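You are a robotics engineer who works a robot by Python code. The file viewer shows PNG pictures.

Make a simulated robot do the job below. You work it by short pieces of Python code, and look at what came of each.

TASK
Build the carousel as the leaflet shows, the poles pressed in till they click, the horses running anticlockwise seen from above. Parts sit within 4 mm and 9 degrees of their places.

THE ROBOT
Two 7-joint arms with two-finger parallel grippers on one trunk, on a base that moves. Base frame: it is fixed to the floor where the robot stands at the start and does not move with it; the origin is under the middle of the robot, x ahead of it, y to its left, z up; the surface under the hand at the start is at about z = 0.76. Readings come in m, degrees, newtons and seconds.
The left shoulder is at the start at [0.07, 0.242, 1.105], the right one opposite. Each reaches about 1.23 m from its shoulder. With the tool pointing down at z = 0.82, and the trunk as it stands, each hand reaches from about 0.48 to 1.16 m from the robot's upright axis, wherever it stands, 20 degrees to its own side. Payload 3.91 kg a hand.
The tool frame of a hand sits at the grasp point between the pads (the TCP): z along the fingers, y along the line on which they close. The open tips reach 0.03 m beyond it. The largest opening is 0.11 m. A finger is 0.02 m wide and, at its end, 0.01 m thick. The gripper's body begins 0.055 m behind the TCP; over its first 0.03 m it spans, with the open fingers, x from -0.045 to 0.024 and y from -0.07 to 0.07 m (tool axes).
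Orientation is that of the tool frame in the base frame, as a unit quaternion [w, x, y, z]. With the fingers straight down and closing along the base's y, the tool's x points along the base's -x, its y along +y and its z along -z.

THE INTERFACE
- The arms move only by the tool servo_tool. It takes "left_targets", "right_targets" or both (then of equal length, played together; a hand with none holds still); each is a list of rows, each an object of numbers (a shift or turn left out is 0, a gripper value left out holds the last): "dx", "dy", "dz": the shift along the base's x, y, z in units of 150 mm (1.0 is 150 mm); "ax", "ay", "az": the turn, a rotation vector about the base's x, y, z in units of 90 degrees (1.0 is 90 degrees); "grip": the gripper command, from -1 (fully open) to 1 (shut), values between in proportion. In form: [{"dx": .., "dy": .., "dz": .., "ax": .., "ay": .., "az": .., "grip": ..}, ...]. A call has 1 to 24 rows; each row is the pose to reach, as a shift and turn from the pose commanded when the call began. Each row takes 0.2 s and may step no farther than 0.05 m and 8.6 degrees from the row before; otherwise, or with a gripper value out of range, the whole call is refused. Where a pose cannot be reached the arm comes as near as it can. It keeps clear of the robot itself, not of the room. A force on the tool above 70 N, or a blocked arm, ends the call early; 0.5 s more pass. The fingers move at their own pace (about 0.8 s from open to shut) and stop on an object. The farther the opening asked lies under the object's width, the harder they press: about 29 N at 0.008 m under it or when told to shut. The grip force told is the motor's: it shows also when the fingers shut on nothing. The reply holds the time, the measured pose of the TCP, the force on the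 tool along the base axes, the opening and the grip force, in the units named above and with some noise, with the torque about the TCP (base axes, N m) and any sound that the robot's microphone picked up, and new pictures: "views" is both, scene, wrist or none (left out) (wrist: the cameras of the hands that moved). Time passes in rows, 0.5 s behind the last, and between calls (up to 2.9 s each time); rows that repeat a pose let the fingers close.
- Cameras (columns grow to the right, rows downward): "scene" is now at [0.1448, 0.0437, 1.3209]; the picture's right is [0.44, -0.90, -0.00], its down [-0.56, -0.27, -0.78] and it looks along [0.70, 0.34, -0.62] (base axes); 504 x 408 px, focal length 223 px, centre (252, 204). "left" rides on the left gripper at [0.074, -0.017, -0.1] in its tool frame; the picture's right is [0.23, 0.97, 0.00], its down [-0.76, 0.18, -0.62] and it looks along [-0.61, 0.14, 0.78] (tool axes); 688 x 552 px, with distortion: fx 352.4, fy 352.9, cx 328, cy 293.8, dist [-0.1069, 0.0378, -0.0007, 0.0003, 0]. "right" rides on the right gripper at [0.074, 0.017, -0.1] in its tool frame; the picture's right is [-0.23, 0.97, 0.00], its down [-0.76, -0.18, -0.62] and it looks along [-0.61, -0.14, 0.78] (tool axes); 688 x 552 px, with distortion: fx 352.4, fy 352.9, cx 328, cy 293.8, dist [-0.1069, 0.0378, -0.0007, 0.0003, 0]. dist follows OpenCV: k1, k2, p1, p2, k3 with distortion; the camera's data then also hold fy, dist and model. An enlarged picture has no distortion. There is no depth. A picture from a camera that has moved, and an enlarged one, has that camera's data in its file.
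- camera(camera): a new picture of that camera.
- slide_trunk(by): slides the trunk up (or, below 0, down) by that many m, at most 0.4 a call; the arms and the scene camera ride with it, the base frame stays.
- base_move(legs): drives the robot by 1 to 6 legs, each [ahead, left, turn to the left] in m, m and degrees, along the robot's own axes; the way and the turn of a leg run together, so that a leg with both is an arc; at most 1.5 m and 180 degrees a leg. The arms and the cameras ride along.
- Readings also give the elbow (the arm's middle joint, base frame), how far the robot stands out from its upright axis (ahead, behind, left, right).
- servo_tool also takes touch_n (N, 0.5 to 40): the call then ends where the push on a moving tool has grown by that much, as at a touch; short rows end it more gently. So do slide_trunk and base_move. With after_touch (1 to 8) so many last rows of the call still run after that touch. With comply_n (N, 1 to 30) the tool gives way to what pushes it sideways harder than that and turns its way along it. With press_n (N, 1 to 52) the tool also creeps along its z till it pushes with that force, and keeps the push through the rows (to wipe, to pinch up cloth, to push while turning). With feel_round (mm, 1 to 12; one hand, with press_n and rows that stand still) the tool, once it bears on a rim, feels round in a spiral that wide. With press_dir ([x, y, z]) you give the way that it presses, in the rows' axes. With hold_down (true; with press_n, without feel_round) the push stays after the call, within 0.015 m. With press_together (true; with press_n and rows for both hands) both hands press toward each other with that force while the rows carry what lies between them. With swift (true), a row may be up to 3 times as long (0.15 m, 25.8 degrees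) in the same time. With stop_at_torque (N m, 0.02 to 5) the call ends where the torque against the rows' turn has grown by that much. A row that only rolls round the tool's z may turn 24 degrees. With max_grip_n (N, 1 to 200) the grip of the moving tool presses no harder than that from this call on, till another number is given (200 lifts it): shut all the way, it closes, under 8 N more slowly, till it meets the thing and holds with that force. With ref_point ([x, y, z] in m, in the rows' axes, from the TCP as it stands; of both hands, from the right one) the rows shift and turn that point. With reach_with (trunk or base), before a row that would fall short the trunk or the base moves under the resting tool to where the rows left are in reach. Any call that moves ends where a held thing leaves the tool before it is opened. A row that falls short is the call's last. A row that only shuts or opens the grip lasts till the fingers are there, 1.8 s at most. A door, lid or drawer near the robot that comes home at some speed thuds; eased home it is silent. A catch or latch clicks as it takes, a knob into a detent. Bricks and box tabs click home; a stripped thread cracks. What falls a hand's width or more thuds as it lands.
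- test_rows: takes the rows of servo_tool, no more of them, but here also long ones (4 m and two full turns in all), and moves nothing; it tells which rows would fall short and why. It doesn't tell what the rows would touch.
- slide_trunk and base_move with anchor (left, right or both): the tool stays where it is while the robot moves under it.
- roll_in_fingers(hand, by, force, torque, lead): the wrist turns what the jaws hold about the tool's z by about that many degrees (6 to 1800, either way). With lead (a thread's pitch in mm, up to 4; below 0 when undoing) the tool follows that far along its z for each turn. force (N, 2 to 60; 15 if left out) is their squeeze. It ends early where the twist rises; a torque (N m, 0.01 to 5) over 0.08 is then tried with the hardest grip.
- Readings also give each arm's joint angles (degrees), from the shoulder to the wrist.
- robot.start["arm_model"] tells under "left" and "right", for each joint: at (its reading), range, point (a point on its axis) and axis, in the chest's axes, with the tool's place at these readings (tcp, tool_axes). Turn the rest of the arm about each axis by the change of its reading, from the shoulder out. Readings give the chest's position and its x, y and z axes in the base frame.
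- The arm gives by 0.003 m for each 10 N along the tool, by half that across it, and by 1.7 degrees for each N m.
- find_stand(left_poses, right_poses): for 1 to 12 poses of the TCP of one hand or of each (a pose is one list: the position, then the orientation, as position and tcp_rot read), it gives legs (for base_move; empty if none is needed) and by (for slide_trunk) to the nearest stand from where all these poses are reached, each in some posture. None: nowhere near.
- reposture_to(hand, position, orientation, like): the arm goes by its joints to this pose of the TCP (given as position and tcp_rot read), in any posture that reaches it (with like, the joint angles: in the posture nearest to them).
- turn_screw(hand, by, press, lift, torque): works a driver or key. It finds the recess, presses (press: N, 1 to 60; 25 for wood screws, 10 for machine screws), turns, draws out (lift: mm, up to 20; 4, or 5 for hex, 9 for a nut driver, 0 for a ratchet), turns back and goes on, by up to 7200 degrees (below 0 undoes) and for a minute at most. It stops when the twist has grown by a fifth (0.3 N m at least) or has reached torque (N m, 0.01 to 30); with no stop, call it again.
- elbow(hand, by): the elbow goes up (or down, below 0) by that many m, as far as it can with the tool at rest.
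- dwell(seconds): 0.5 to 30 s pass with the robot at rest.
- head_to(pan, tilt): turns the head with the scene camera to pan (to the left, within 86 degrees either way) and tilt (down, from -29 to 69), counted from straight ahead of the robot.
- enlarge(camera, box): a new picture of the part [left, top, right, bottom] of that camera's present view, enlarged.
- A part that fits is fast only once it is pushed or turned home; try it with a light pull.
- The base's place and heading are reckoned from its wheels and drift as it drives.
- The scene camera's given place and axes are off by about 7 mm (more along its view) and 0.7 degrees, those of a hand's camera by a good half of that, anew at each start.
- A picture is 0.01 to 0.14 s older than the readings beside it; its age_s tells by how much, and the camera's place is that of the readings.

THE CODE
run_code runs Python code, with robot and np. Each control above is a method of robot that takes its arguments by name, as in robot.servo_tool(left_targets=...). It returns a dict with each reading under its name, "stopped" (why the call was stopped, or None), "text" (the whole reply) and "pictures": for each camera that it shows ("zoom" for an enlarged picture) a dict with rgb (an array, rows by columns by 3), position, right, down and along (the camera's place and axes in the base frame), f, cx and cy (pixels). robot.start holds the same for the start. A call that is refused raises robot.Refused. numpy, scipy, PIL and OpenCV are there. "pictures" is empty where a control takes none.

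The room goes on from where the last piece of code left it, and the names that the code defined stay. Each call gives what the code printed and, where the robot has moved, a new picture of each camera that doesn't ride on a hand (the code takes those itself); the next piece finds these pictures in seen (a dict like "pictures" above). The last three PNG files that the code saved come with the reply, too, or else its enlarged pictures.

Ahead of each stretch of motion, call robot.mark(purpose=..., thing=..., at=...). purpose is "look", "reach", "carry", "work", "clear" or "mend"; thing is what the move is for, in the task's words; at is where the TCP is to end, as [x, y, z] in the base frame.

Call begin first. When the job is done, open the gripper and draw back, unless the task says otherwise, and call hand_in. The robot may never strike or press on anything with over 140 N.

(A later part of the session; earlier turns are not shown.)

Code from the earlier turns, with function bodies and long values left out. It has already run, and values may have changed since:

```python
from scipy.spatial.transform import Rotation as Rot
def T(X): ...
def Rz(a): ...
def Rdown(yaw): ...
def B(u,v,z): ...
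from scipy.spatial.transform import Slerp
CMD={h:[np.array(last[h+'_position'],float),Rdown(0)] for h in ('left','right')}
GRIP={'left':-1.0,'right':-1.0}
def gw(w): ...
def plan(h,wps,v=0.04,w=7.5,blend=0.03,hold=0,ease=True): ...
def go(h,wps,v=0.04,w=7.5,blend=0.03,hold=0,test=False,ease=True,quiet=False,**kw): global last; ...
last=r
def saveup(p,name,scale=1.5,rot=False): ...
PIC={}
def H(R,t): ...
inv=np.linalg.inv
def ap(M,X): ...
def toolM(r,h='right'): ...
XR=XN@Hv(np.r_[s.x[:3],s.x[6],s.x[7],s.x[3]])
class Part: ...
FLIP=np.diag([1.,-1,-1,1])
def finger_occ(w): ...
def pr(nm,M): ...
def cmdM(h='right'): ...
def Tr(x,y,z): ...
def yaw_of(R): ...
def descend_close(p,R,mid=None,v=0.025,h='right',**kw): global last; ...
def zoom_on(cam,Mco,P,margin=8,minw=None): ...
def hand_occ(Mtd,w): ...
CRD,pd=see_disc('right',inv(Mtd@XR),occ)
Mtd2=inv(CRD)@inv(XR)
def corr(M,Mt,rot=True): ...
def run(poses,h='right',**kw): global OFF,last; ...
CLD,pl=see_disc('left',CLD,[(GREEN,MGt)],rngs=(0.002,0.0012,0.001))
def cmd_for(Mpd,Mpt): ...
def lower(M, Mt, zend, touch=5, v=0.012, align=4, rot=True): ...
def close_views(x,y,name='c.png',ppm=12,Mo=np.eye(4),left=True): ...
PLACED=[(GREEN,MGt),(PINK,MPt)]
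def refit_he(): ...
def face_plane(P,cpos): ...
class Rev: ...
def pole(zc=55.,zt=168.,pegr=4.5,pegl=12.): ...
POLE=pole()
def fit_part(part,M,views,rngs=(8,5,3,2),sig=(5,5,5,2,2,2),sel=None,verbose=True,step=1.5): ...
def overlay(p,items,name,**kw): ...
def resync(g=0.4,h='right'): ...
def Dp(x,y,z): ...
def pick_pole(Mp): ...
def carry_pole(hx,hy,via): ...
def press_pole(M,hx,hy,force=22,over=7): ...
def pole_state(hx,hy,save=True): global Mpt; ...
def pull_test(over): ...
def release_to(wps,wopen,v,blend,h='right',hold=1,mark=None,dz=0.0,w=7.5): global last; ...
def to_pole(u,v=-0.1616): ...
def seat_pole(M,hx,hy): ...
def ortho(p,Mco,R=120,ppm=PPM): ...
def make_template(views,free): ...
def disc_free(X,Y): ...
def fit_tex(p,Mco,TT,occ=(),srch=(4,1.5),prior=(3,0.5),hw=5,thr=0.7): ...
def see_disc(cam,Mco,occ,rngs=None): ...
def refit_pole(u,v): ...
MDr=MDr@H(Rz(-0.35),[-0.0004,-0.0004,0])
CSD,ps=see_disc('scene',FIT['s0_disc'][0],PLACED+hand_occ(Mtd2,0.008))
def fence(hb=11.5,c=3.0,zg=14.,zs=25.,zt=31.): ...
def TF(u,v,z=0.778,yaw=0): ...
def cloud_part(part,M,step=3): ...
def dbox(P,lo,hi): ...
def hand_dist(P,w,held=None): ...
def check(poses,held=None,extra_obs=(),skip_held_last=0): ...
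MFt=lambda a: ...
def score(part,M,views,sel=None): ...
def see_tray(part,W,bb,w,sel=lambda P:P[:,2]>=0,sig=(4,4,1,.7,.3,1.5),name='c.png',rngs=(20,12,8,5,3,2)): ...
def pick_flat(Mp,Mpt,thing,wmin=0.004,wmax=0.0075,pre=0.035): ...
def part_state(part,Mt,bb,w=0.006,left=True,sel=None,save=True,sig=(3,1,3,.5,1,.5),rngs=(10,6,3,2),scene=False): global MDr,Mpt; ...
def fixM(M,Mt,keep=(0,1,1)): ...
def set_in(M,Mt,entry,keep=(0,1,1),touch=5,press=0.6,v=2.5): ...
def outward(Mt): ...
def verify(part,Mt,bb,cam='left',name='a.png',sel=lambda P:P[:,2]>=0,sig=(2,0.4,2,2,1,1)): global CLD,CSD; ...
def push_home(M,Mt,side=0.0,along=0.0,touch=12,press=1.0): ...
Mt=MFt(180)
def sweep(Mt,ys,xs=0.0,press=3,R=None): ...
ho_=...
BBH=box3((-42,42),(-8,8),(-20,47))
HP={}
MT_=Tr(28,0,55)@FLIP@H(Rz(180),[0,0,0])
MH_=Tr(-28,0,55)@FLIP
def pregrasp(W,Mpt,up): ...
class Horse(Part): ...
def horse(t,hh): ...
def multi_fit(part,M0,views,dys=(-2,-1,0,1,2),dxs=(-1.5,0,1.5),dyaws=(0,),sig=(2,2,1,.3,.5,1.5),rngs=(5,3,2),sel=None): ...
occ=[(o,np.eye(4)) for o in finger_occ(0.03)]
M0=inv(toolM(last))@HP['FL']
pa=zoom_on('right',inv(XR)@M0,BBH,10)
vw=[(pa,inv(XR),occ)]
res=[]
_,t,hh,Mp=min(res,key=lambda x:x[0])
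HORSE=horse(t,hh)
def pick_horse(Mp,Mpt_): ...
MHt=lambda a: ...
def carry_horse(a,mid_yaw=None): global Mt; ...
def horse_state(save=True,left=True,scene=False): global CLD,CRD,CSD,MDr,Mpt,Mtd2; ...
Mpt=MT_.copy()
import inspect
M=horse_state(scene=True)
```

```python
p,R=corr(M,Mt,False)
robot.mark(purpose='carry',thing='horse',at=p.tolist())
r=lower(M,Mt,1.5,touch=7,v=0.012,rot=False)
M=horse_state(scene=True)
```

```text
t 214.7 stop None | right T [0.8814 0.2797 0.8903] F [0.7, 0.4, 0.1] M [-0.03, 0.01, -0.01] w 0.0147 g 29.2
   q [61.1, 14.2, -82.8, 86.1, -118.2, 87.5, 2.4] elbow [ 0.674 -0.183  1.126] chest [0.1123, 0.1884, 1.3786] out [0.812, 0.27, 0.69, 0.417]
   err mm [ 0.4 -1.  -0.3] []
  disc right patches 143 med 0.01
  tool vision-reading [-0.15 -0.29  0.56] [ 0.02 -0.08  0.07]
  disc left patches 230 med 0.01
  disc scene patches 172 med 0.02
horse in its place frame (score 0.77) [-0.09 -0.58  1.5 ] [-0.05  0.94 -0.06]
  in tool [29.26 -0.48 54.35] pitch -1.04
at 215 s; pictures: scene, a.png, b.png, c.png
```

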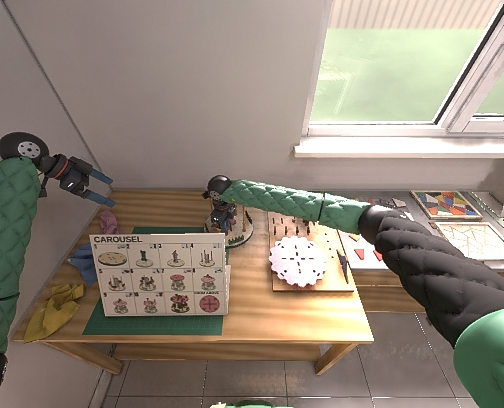

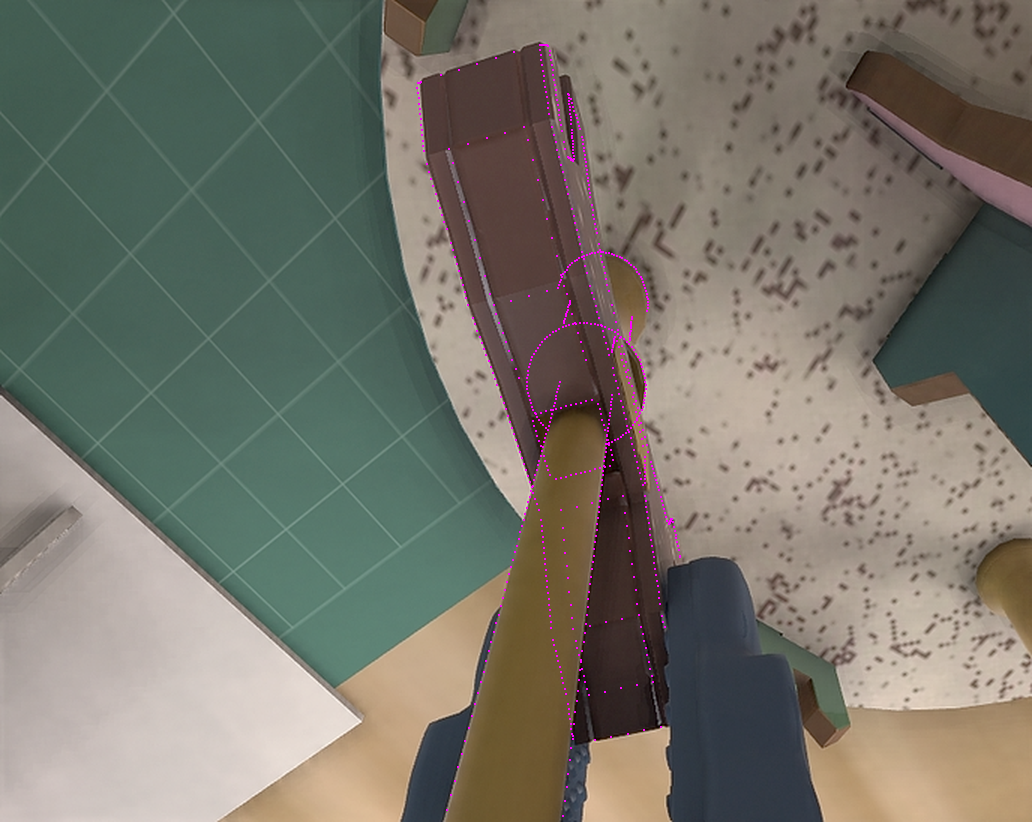

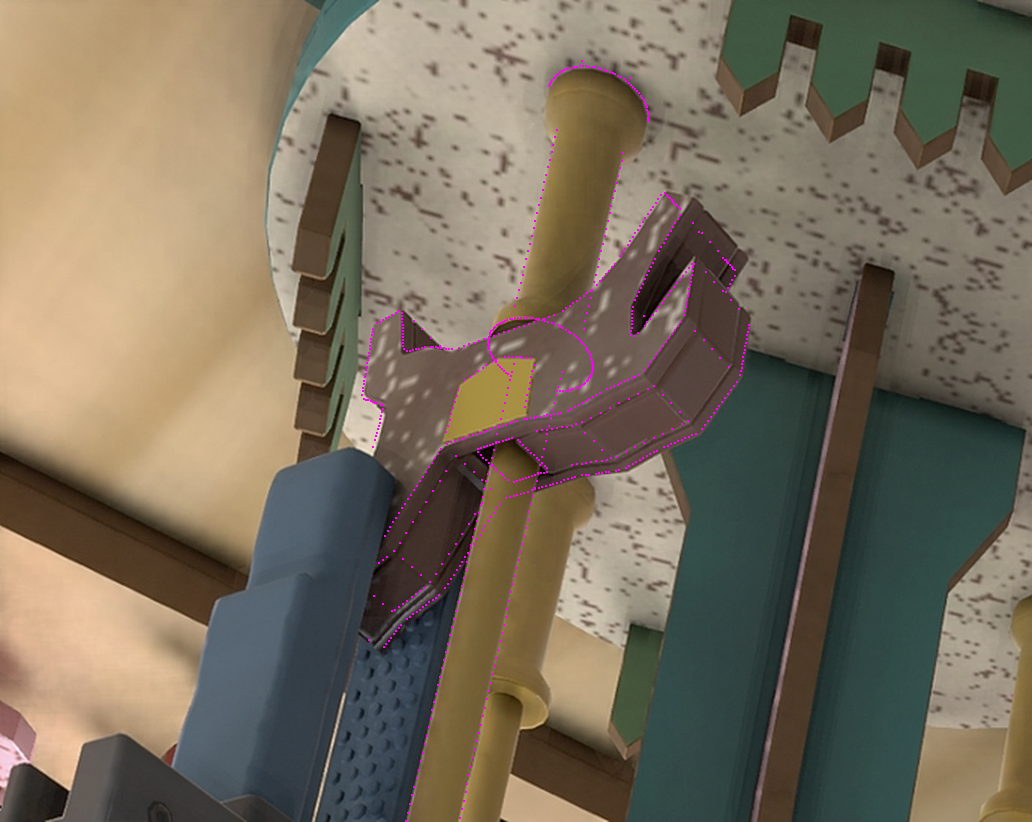

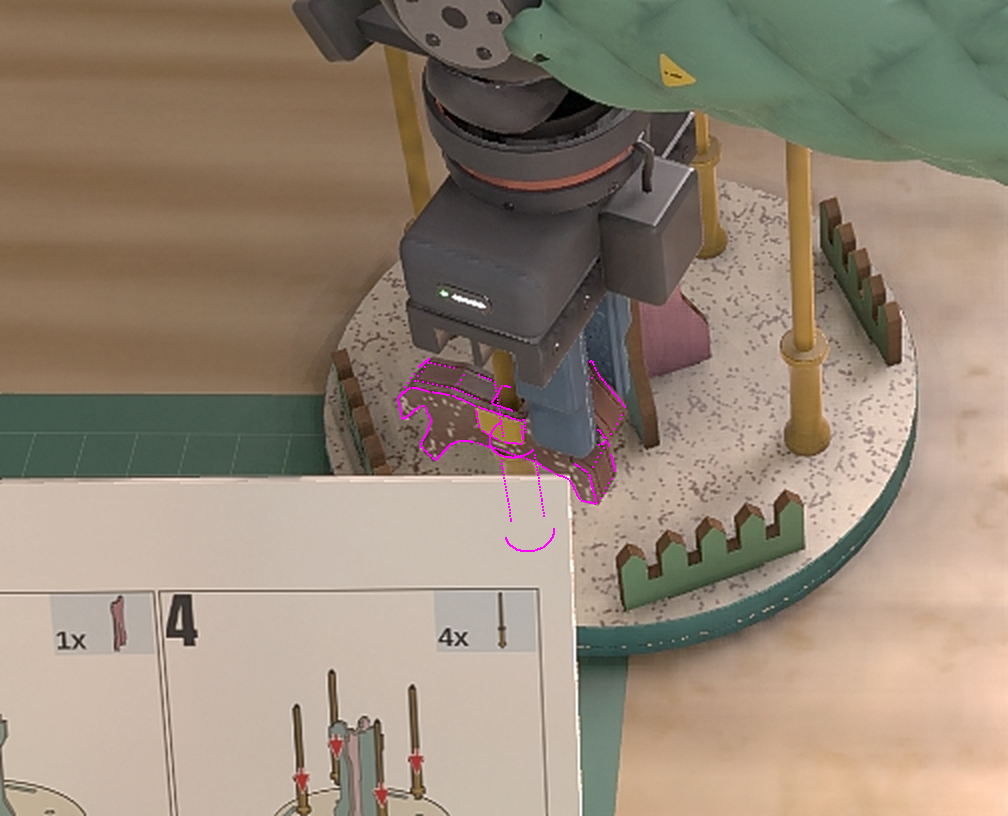

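```python
Mt1=Mt.copy()
pg,Rg=pregrasp(HP['FR'],MT_,0.04); print(T(pg),yaw_of(Rg)-12)
p0,R0_=CMD['right']; p0=p0.copy()
d=pg-p0; d[2]=0
Rm=Slerp([0,1],Rot.from_matrix([R0_,Rg]))(0.7).as_matrix()
wps=[(p0+[0,0,0.05],None,0.028),(np.r_[p0[:2],1.025],None,0.028),(np.r_[(p0+0.75*d)[:2],1.025],Rm,0.028),(pg+[0,0,0.045],Rg,0.028),(pg,Rg,0.028)]
kw=dict(v=[0.025,0.04,0.045,0.04,0.025],blend=[0,0.03,0.06,0.02])
g=GRIP['right']; GRIP['right']=gw(0.028)
b=check(plan('right',wps,**kw)); go('right',wps,test=True); GRIP['right']=g
```

```text
[ 0.9697 -0.0821  0.8948] -166.93365731439974
  clearance mm (row): {'finger': (np.float64(18.5), 2), 'body': (np.float64(3.5), 0), 'back': (np.float64(53.1), 0), 'flange': (np.float64(54.5), 0), 'wrist': (np.float64(92.0), 0), 'cam': (np.float64(51.2), 0)}
16 rows: every row is in reach
at 215 s; pictures: scene
```

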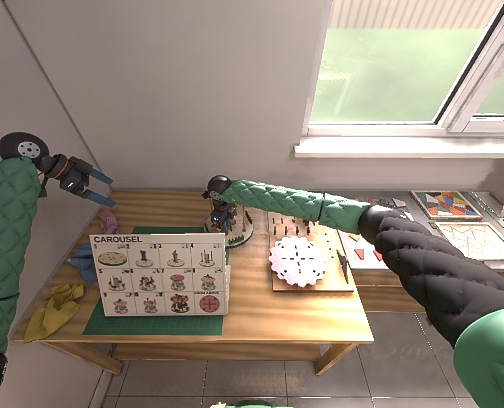

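```python
robot.mark(purpose='clear',thing='horse',at=np.r_[p0[:2],1.025].tolist())
release_to(wps,0.028,kw['v'],kw['blend'],mark=dict(purpose='reach',thing='horse',at=pg.tolist()))
PLACED.append((HORSE,Mt1))
Mv=verify(HORSE,Mt1,BBH,'left',sel=None,sig=(2,0.5,2,1,2,3))
def fit_horse(W,w,dyaws=(-2,0,2),name='b.png',left=False):
    M0=inv(toolM(last))@W
    p=zoom_on('right',inv(XR)@M0,BBH,10); fo=finger_occ(w)
    s_,Mp=multi_fit(HORSE,M0,[(p,inv(XR),fo)],dys=np.arange(-2,2.1,.5),dyaws=dyaws)
    Wn=toolM(last)@Mp; print('score',s_,'hole T',T(Wn[:3,3]).round(4),'yaw',np.degrees(np.arctan2(Wn[1,0],Wn[0,0]))-12); pr('vs prior',inv(W)@Wn)
    overlay(p,[(HORSE,inv(XR)@Mp)],name,scale=1.5)
    return Mp
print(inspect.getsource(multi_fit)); print(finger_occ(0.028)[:1])
Mp=fit_horse(HP['FR'],0.028)
```

```text
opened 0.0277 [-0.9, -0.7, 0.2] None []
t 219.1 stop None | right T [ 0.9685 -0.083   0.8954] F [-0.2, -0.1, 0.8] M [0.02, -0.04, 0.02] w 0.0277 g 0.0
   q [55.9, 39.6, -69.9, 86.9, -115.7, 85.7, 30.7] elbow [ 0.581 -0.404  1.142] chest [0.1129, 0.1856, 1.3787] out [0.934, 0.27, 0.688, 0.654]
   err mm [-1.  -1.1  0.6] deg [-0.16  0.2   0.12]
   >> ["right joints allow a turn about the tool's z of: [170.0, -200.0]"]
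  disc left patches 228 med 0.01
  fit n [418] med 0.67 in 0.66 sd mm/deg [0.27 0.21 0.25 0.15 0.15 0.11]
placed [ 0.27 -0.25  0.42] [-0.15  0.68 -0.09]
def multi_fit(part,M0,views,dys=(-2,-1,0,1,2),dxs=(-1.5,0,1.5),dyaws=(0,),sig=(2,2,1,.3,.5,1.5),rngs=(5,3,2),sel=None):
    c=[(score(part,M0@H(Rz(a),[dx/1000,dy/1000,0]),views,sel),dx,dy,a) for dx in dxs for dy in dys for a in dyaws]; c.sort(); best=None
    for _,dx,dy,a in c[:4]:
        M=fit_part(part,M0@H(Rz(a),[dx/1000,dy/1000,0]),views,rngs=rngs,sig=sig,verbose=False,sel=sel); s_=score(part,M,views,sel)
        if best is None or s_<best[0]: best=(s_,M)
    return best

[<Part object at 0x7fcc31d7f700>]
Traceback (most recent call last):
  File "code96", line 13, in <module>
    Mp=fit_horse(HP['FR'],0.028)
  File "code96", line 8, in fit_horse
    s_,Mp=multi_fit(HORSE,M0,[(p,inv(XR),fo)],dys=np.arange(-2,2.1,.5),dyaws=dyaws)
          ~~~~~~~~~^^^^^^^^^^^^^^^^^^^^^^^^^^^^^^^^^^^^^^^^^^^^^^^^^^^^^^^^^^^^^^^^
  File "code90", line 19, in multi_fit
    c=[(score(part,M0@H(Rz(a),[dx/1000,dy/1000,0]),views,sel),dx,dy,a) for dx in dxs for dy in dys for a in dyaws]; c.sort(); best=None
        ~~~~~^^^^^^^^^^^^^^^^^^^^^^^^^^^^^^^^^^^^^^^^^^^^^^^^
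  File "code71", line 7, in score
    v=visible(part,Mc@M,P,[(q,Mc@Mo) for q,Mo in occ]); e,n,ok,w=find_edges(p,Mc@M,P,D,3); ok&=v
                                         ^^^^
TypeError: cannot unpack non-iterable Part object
at 219 s; pictures: scene, a.png
```

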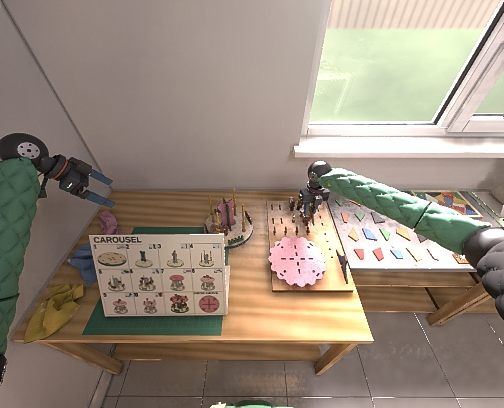

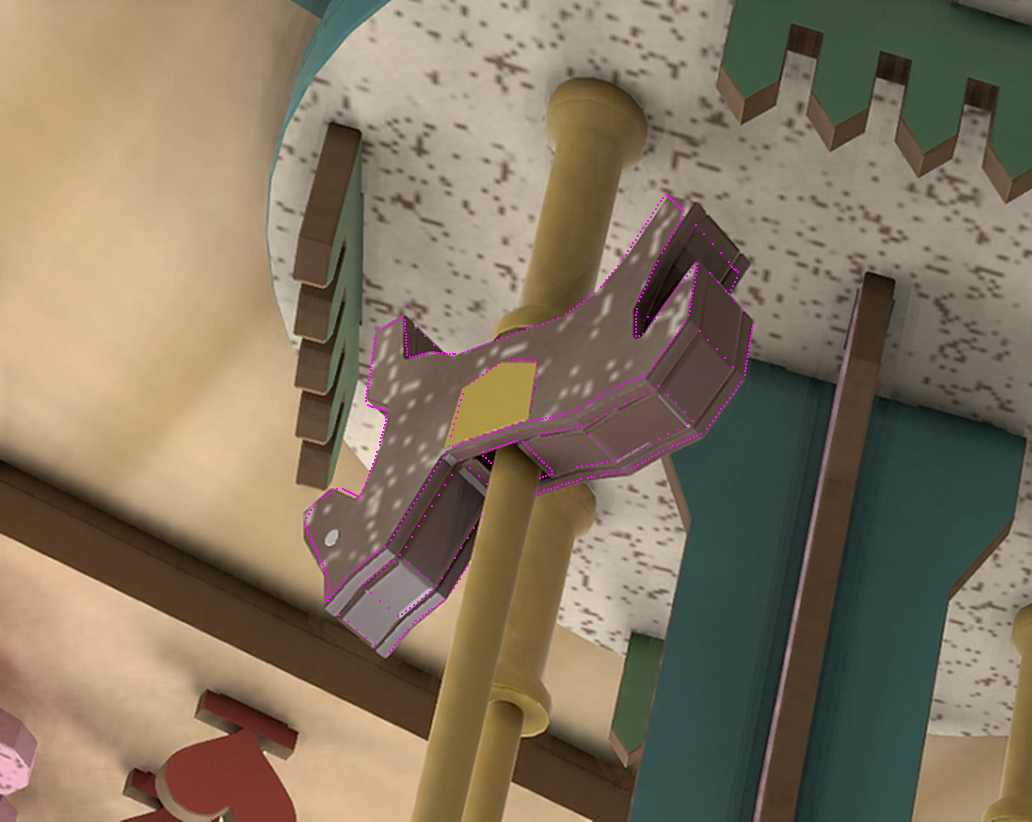

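```python
def fit_horse(W,w,dyaws=(-2,0,2),name='b.png',dxs=(-1.5,0,1.5)):
    M0=inv(toolM(last))@W
    p=zoom_on('right',inv(XR)@M0,BBH,10); fo=[(q,np.eye(4)) for q in finger_occ(w)]
    s_,Mp=multi_fit(HORSE,M0,[(p,inv(XR),fo)],dys=np.arange(-2,2.1,.5),dyaws=dyaws,dxs=dxs)
    Wn=toolM(last)@Mp; print('score',s_,'hole T',T(Wn[:3,3]).round(4),'yaw',np.degrees(np.arctan2(Wn[1,0],Wn[0,0]))-12); pr('vs prior',inv(W)@Wn)
    overlay(p,[(HORSE,inv(XR)@Mp)],name,scale=1.5)
    return Mp
Mp=fit_horse(HP['FR'],0.028)
pw=robot.camera(camera='right')['pictures']['right']; PIC['horses2']=pw; WT_h2=toolM(last); saveup(pw['rgb'],'c.png',1.5) if 0 else None
from PIL import Image
Image.fromarray(pw['rgb']).resize((1032,828),Image.LANCZOS).save('c.png')
```

```text
score 0.512821455359701 hole T [ 0.9962 -0.0762  0.7997] yaw -166.84464865898963
vs prior [ 0.82  0.23 -0.04] [0.05 0.21 0.09]
at 219 s; pictures: b.png, c.png
```

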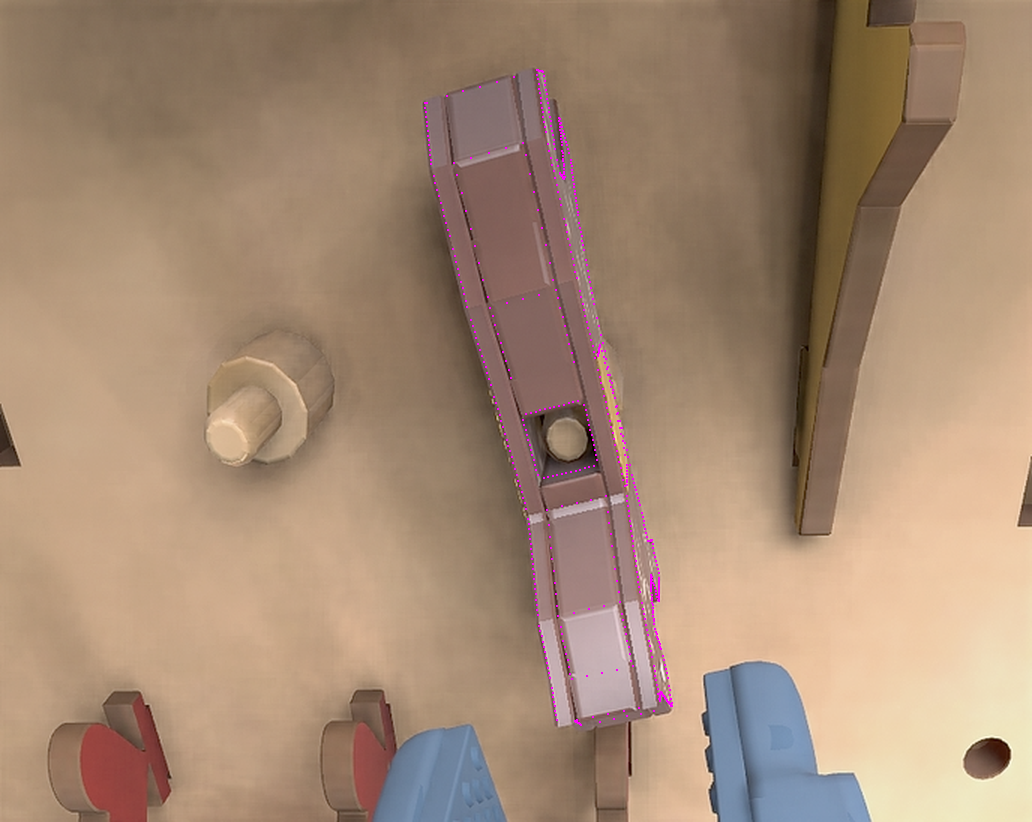

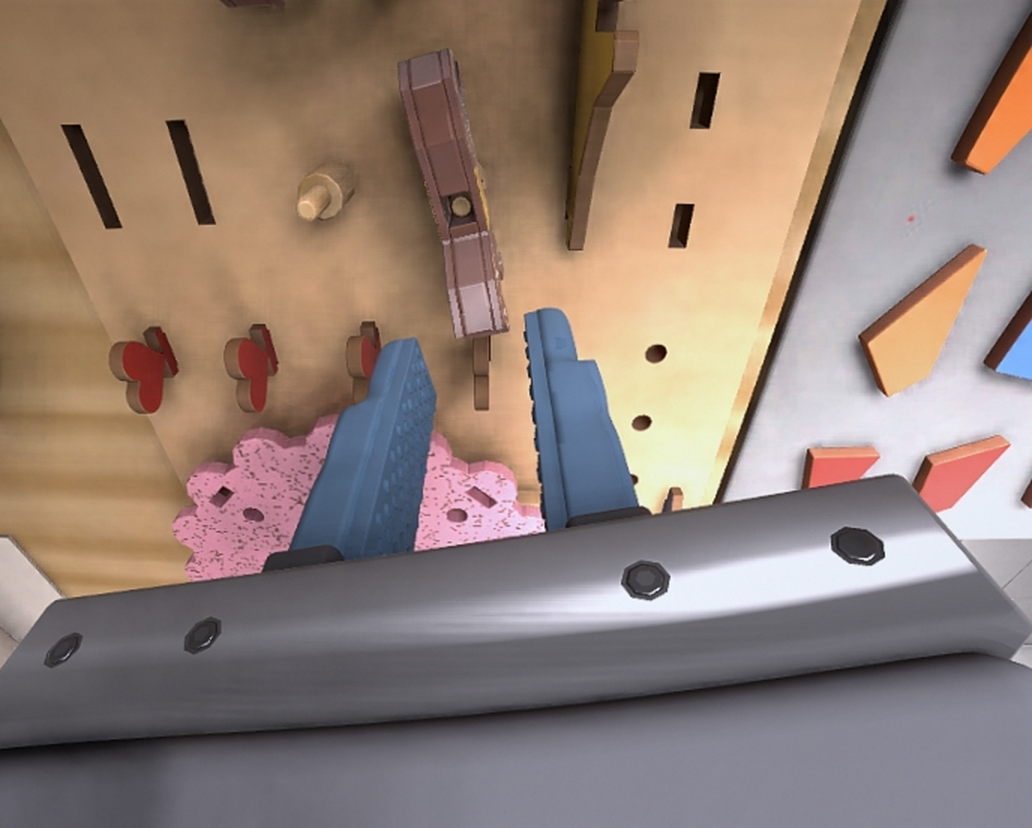

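```python
Mpt=MT_.copy(); pick_horse(Mp,Mpt)
Mpt=MT_.copy(); carry_horse(225); M=horse_state(scene=True)
```

```text
t 221.0 stop None | right T [ 0.9699 -0.0812  0.8545] F [-0.3, -1.4, 1.1] M [-0.05, -0.01, -0.02] w 0.0149 g 29.2
   q [54.2, 38.3, -70.8, 84.1, -117.2, 82.9, 29.8] elbow [ 0.579 -0.392  1.129] chest [0.1127, 0.1853, 1.3787] out [0.934, 0.27, 0.688, 0.644]
   err mm [-0.   0.9 -0. ] ["right joints allow a turn about the tool's z of: [170.0, -200.0]"]
  clearance mm (row): {'finger': (np.float64(36.2), 27), 'body': (np.float64(116.0), 27), 'back': (np.float64(140.4), 27), 'flange': (np.float64(168.0), 27), 'wrist': (np.float64(204.4), 27), 'cam': (np.float64(151.8), 27), 'held': (np.float64(22.7), 24)}
24 rows: every row is in reach
t 227.4 stop None | right T [0.9639 0.1971 1.0069] F [0.8, 0.6, -0.4] M [0.03, 0.0, 0.03] w 0.0148 g 29.3
   q [72.6, 20.6, -83.8, 85.5, -106.6, 88.1, -95.0] elbow [ 0.704 -0.24   1.231] chest [0.1132, 0.1873, 1.3789] out [0.883, 0.27, 0.69, 0.479]
   err mm [ 0.2  1.3 -2.1] deg [ 0.11 -0.11  0.2 ]
   >> ["right joints allow a turn about the tool's z of: [290.0, -70.0]"]
  disc right patches 213 med 0.01
  tool vision-reading [ 0.7  -0.67  1.1 ] [0.07 0.14 0.05]
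  disc left patches 229 med 0.02
  disc scene patches 179 med 0.02
horse in its place frame (score 0.70) [  0.73   1.76 118.86] [ 0.21  0.52 -0.  ]
  in tool [28.2   0.44 54.19] pitch -0.47
at 227 s; pictures: scene, a.png, b.png, c.png
```

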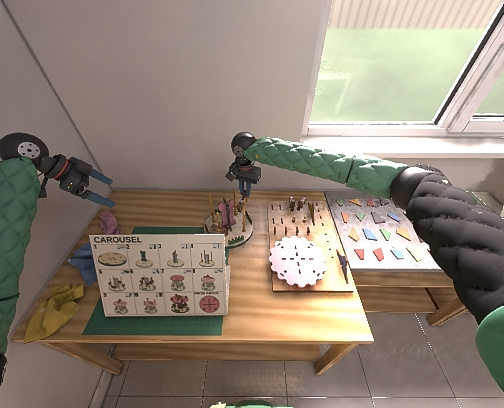

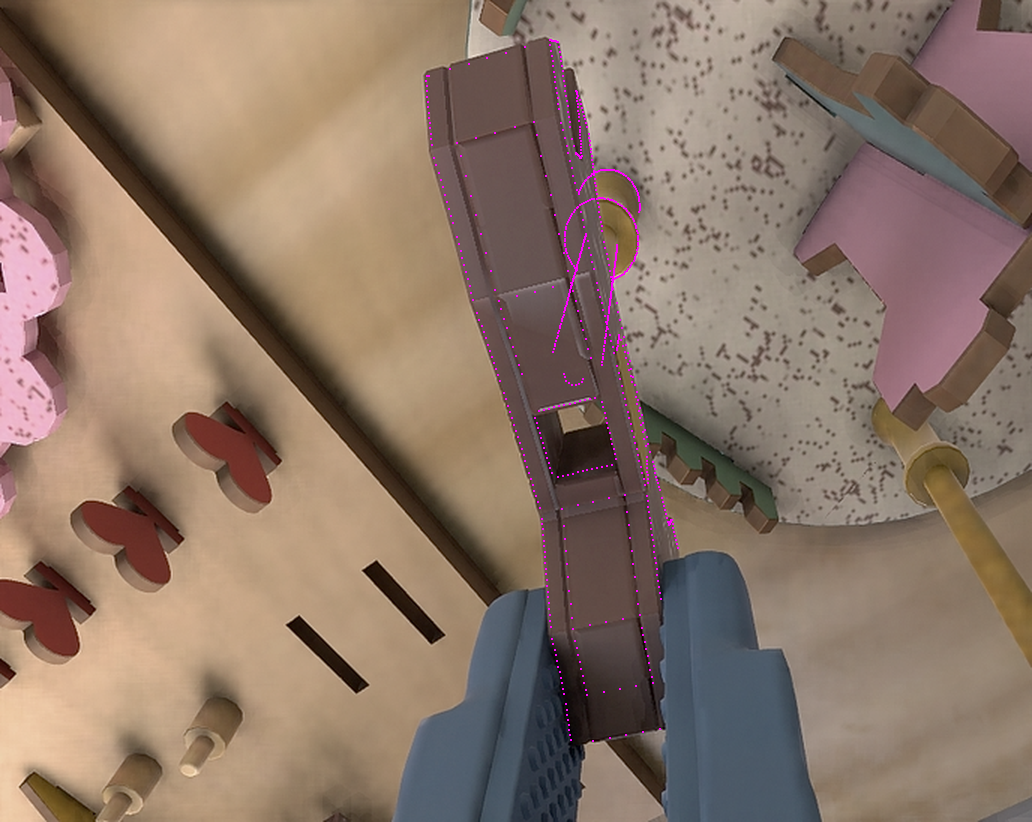

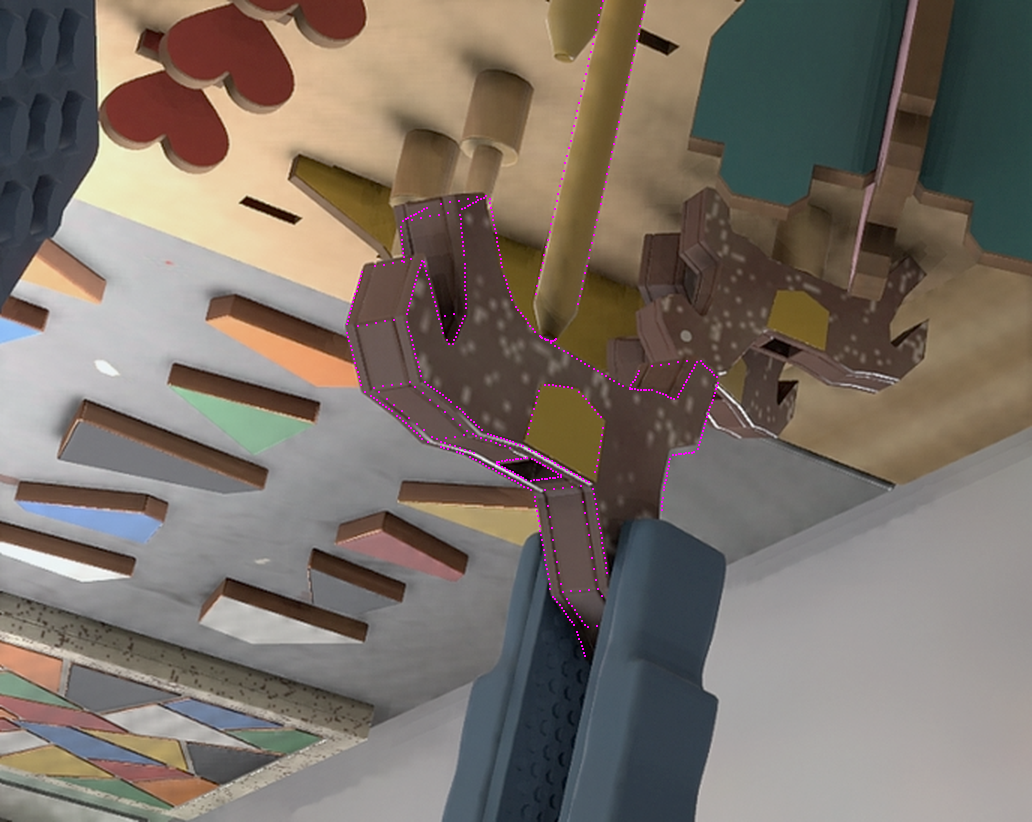

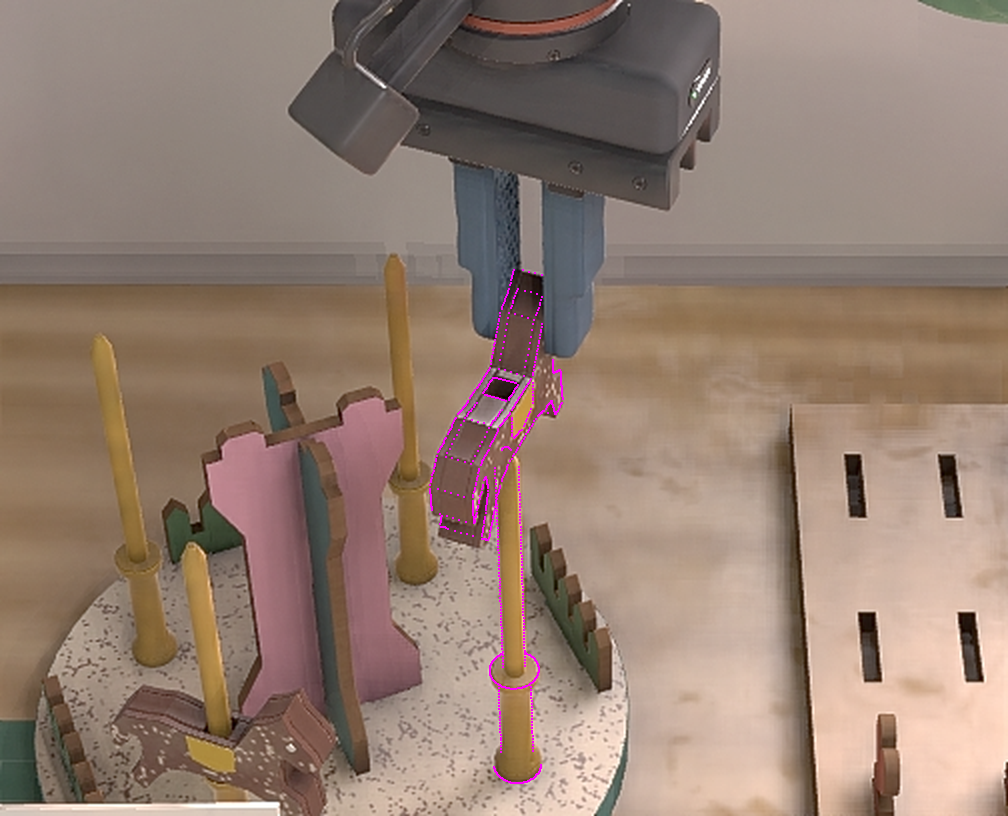

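```python
def soft(M,Mt,g=0.7):
    D=inv(Mt)@M; D=D.copy(); D[:2,3]*=g; return Mt@D
p,R=corr(soft(M,Mt),Mt,False)
robot.mark(purpose='carry',thing='horse',at=p.tolist())
r=lower(soft(M,Mt),Mt,1.5,touch=7,v=0.012,rot=False)
M=horse_state(scene=True)
```

```text
t 232.8 stop None | right T [0.9628 0.1964 0.892 ] F [-0.1, 0.6, -0.6] M [0.01, -0.04, 0.02] w 0.0148 g 28.9
   q [66.6, 18.9, -86.7, 79.7, -111.5, 81.3, -97.5] elbow [ 0.687 -0.225  1.174] chest [0.113, 0.1874, 1.3787] out [0.884, 0.27, 0.69, 0.462]
   err mm [-0.2  1.   1.2] []
  disc right patches 142 med 0.01
  tool vision-reading [-0.03 -1.12 -1.32] [0.04 0.16 0.12]
  disc left patches 228 med 0.02
  disc scene patches 154 med 0.02
horse in its place frame (score 0.67) [-0.36 -0.18  1.47] [ 0.19  0.87 -0.01]
  in tool [28.22  0.39 54.25] pitch -0.82
at 233 s; pictures: scene, a.png, b.png, c.png
```

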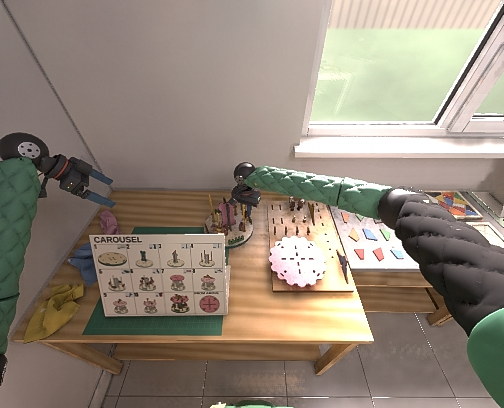

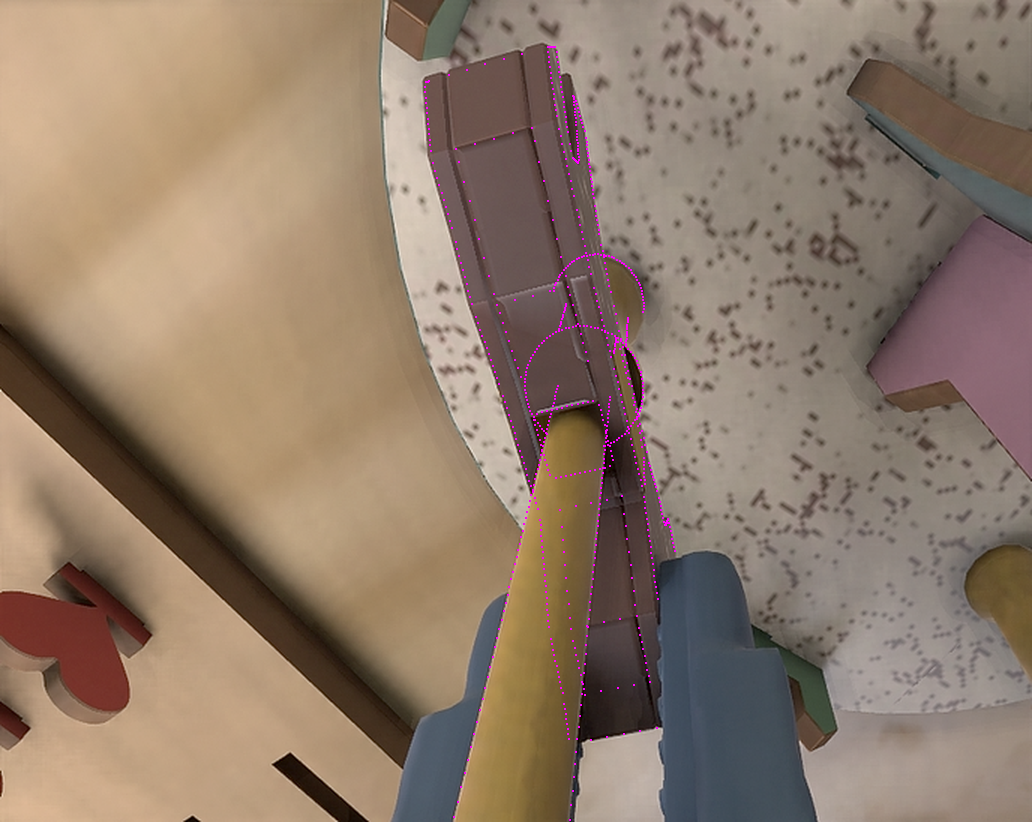

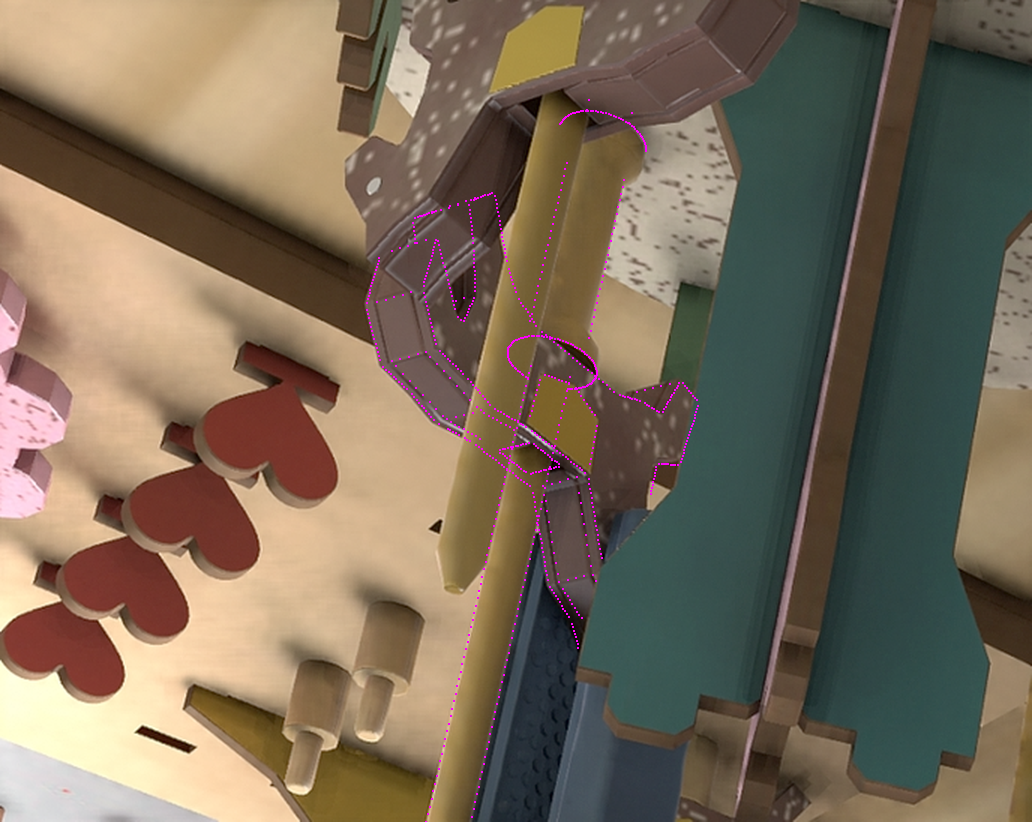

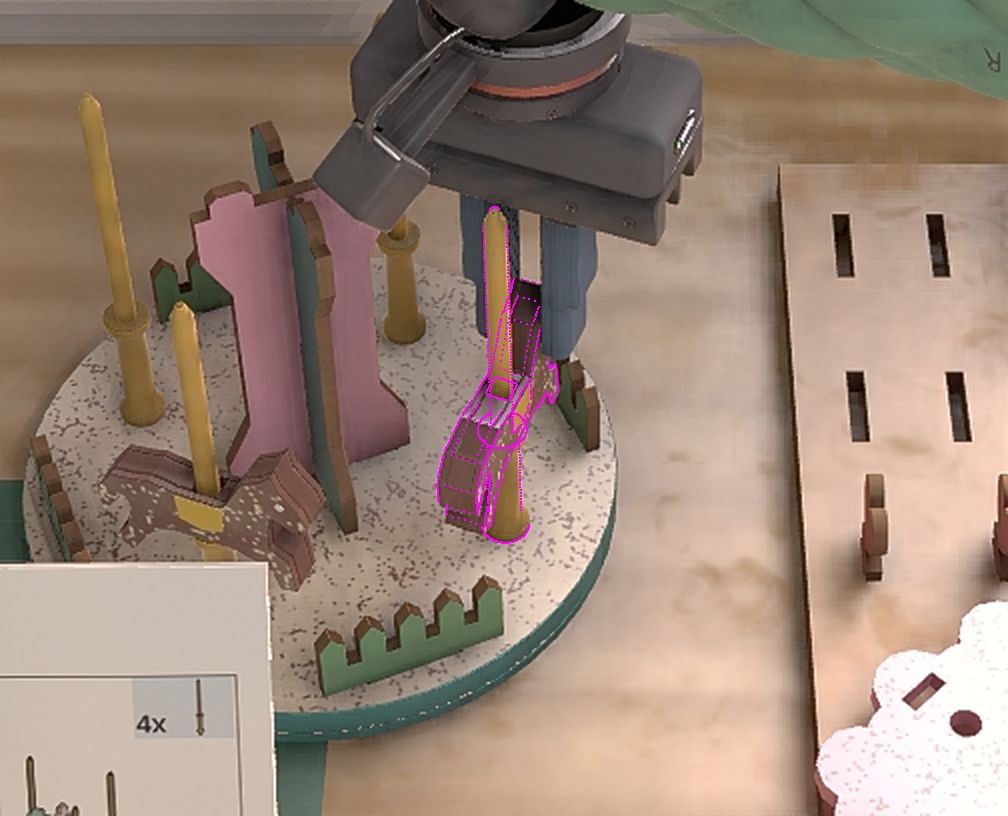

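```python
def leave_horse_to(pg,Rg,wnext,thing='horse',frac=0.7,zs=1.025,dry=False,up=0.045):
    p0,R0_=CMD['right']; p0=p0.copy(); d=pg-p0; d[2]=0
    Rm=Slerp([0,1],Rot.from_matrix([R0_,Rg]))(frac).as_matrix()
    wps=[(p0+[0,0,0.05],None,0.028),(np.r_[p0[:2],zs],None,0.028),(np.r_[(p0+0.75*d)[:2],zs],Rm,wnext),(pg+[0,0,up],Rg,wnext),(pg,Rg,wnext)]
    kw=dict(v=[0.025,0.04,0.045,0.04,0.025],blend=[0,0.03,0.06,0.02])
    g=GRIP['right']; GRIP['right']=gw(0.028)
    b=check(plan('right',wps,**kw)); t=go('right',wps,test=True); GRIP['right']=g
    assert 'every row' in t and all(v[0]>8 or v[1]==0 for v in b.values())
    if dry: return
    robot.mark(purpose='clear',thing='horse',at=np.r_[p0[:2],zs].tolist())
    release_to(wps,0.028,kw['v'],kw['blend'],mark=dict(purpose='reach',thing=thing,at=pg.tolist()))
    PLACED.append((HORSE,Mt.copy()))
HP['BL']=H(Rz(12+180.5),B(1.090,-0.026,0.7995))
pg,Rg=pregrasp(HP['BL'],MH_,0.04); print(T(pg),yaw_of(Rg)-12)
Mt2=Mt.copy()
leave_horse_to(pg,Rg,0.025)
Mv=verify(HORSE,Mt2,BBH,'scene',sel=None,sig=(2,0.5,2,1,2,3))
Mp=fit_horse(HP['BL'],0.025)
pw=robot.camera(camera='right')['pictures']['right']; PIC['horses3']=pw; WT_h3=toolM(last)
Image.fromarray(pw['rgb']).resize((1032,828),Image.LANCZOS).save('c.png')
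```

```text
[ 1.062  -0.0262  0.8945] 0.5000000000000018
  clearance mm (row): {'finger': (np.float64(18.0), 0), 'body': (np.float64(3.4), 0), 'back': (np.float64(52.4), 0), 'flange': (np.float64(54.8), 0), 'wrist': (np.float64(92.2), 0), 'cam': (np.float64(51.6), 0)}
13 rows: every row is in reach
opened 0.0287 [0.5, -0.5, -0.8] None []
t 236.3 stop None | right T [ 1.0623 -0.0277  0.8939] F [0.1, -0.3, 0.0] M [-0.03, 0.0, 0.0] w 0.0256 g 0.0
   q [68.7, 29.9, -85.5, 70.2, -105.7, 77.7, -139.4] elbow [ 0.662 -0.325  1.206] chest [0.1141, 0.1852, 1.3788] out [0.987, 0.27, 0.689, 0.565]
   err mm [ 0.5 -1.3 -0.6] deg [-0.11 -0.01  0.24]
   >> ["right joints allow a turn about the tool's z of: [340.0, -30.0]"]
  disc scene patches 160 med 0.02
  fit n [401] med 0.32 in 0.91 sd mm/deg [0.44 0.19 0.54 0.25 0.43 0.16]
placed [ 0.49 -0.13  0.05] [-0.33  0.36 -0.11]
score 0.7012145735692297 hole T [ 1.0912 -0.0253  0.8002] yaw -179.44724001363238
vs prior [-1.18 -0.68  0.74] [-0.13  0.11  0.05]
at 236 s; pictures: scene, a.png, b.png, c.png
```

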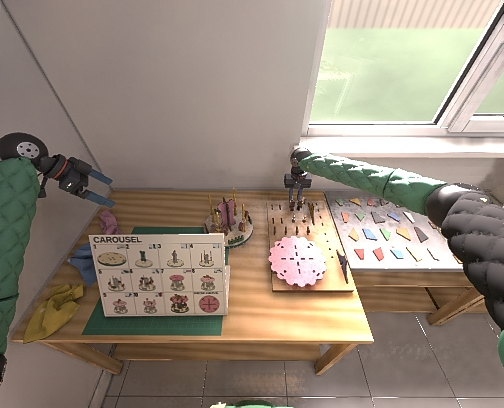

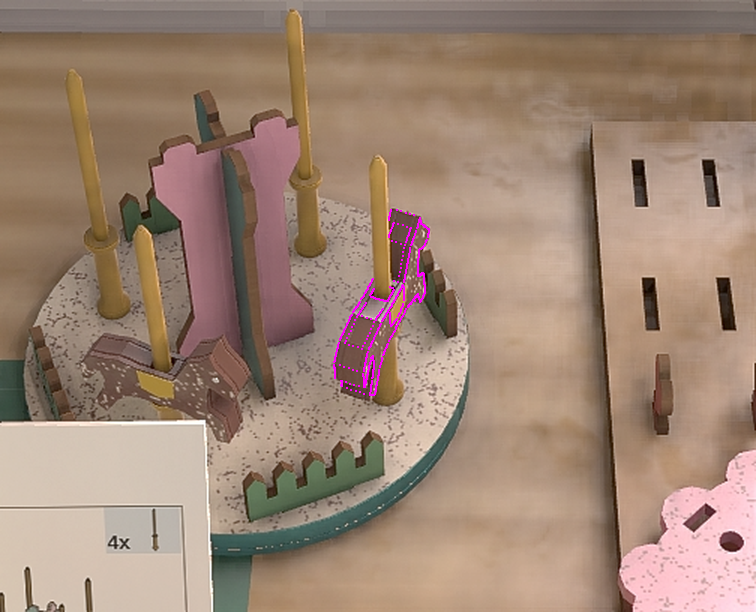

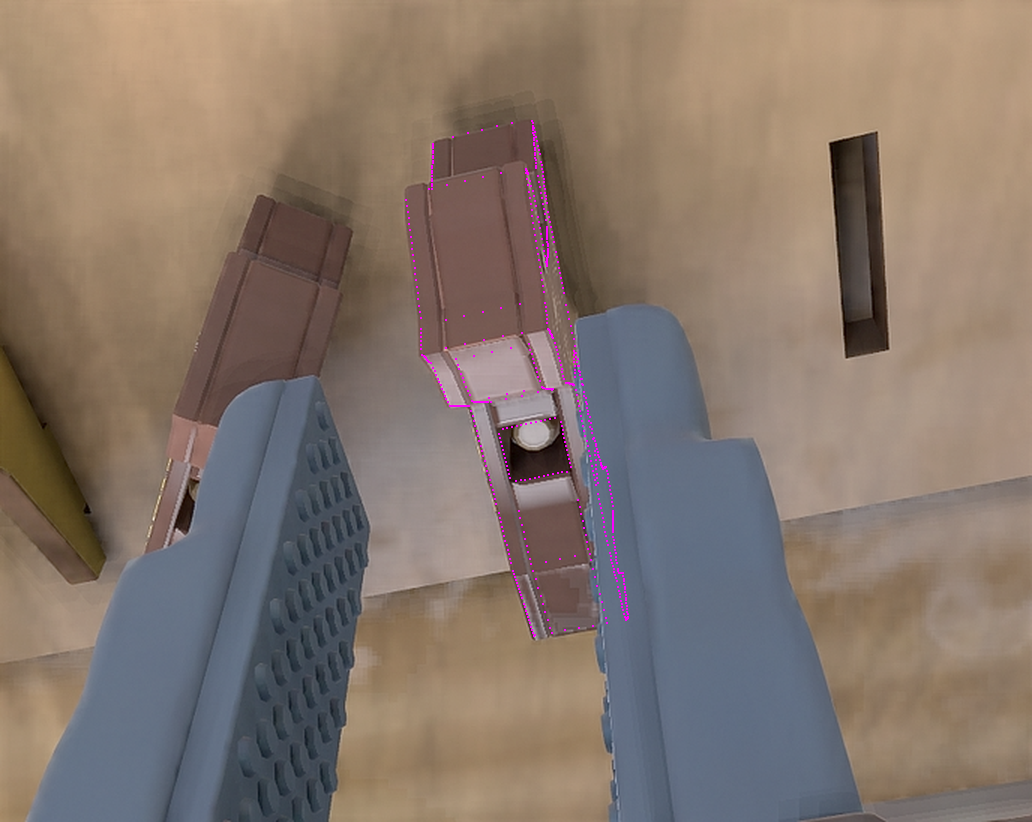

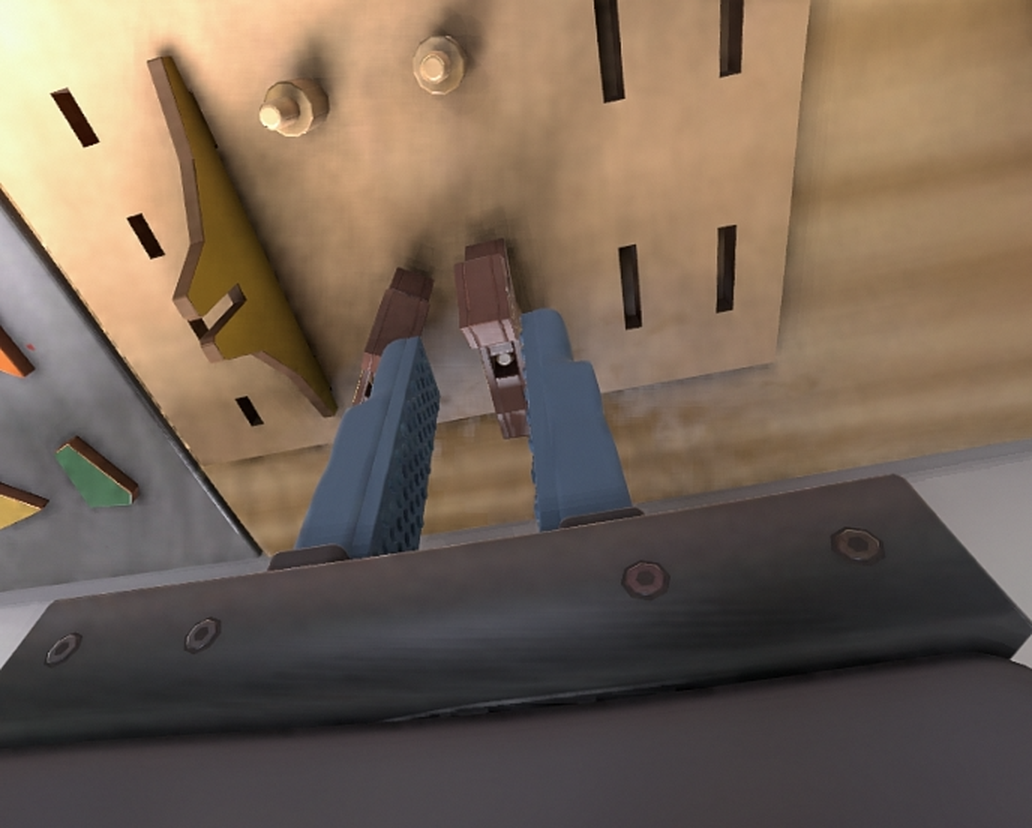

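```python
Mp_BL=Mp.copy(); W_BL=toolM(last)@Mp
M0=inv(toolM(last))@H(Rz(12+180-30),B(1.091,-0.076,0.800))
p=zoom_on('right',inv(XR)@M0,BBH,10); fo=[(q,np.eye(4)) for q in finger_occ(0.0256)]+[(HORSE,Mp_BL)]
s_,Mq=multi_fit(HORSE,M0,[(p,inv(XR),fo)],dys=np.arange(-1,1.1,.5),dxs=(-1,0,1),dyaws=np.arange(-10,11,1.0),sig=(1,1,1,.3,.5,3))
W_BR=toolM(last)@Mq; print(s_,T(W_BR[:3,3]).round(4),np.degrees(np.arctan2(W_BR[1,0],W_BR[0,0]))-12)
overlay(p,[(HORSE,inv(XR)@Mq)],'a.png',scale=1.5)
G=W_BL@inv(MH_); cl=ap(inv(G),cloud_part(HORSE,W_BR))
for w in (0.025,0.022,0.020):
    print(w,{k:round(v.min(),1) for k,v in hand_dist(cl,w,None).items()})
```

```text
0.39909271150846687 [ 1.092  -0.0753  0.7998] 146.22145825456002
0.025 {'finger': np.float64(0.0), 'body': np.float64(63.3), 'back': np.float64(80.5), 'flange': np.float64(115.3), 'wrist': np.float64(152.5), 'cam': np.float64(126.4)}
0.022 {'finger': np.float64(0.0), 'body': np.float64(63.3), 'back': np.float64(80.5), 'flange': np.float64(115.3), 'wrist': np.float64(152.5), 'cam': np.float64(126.4)}
0.02 {'finger': np.float64(0.0), 'body': np.float64(63.3), 'back': np.float64(80.5), 'flange': np.float64(115.3), 'wrist': np.float64(152.5), 'cam': np.float64(126.4)}
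at 236 s; pictures: a.png
```

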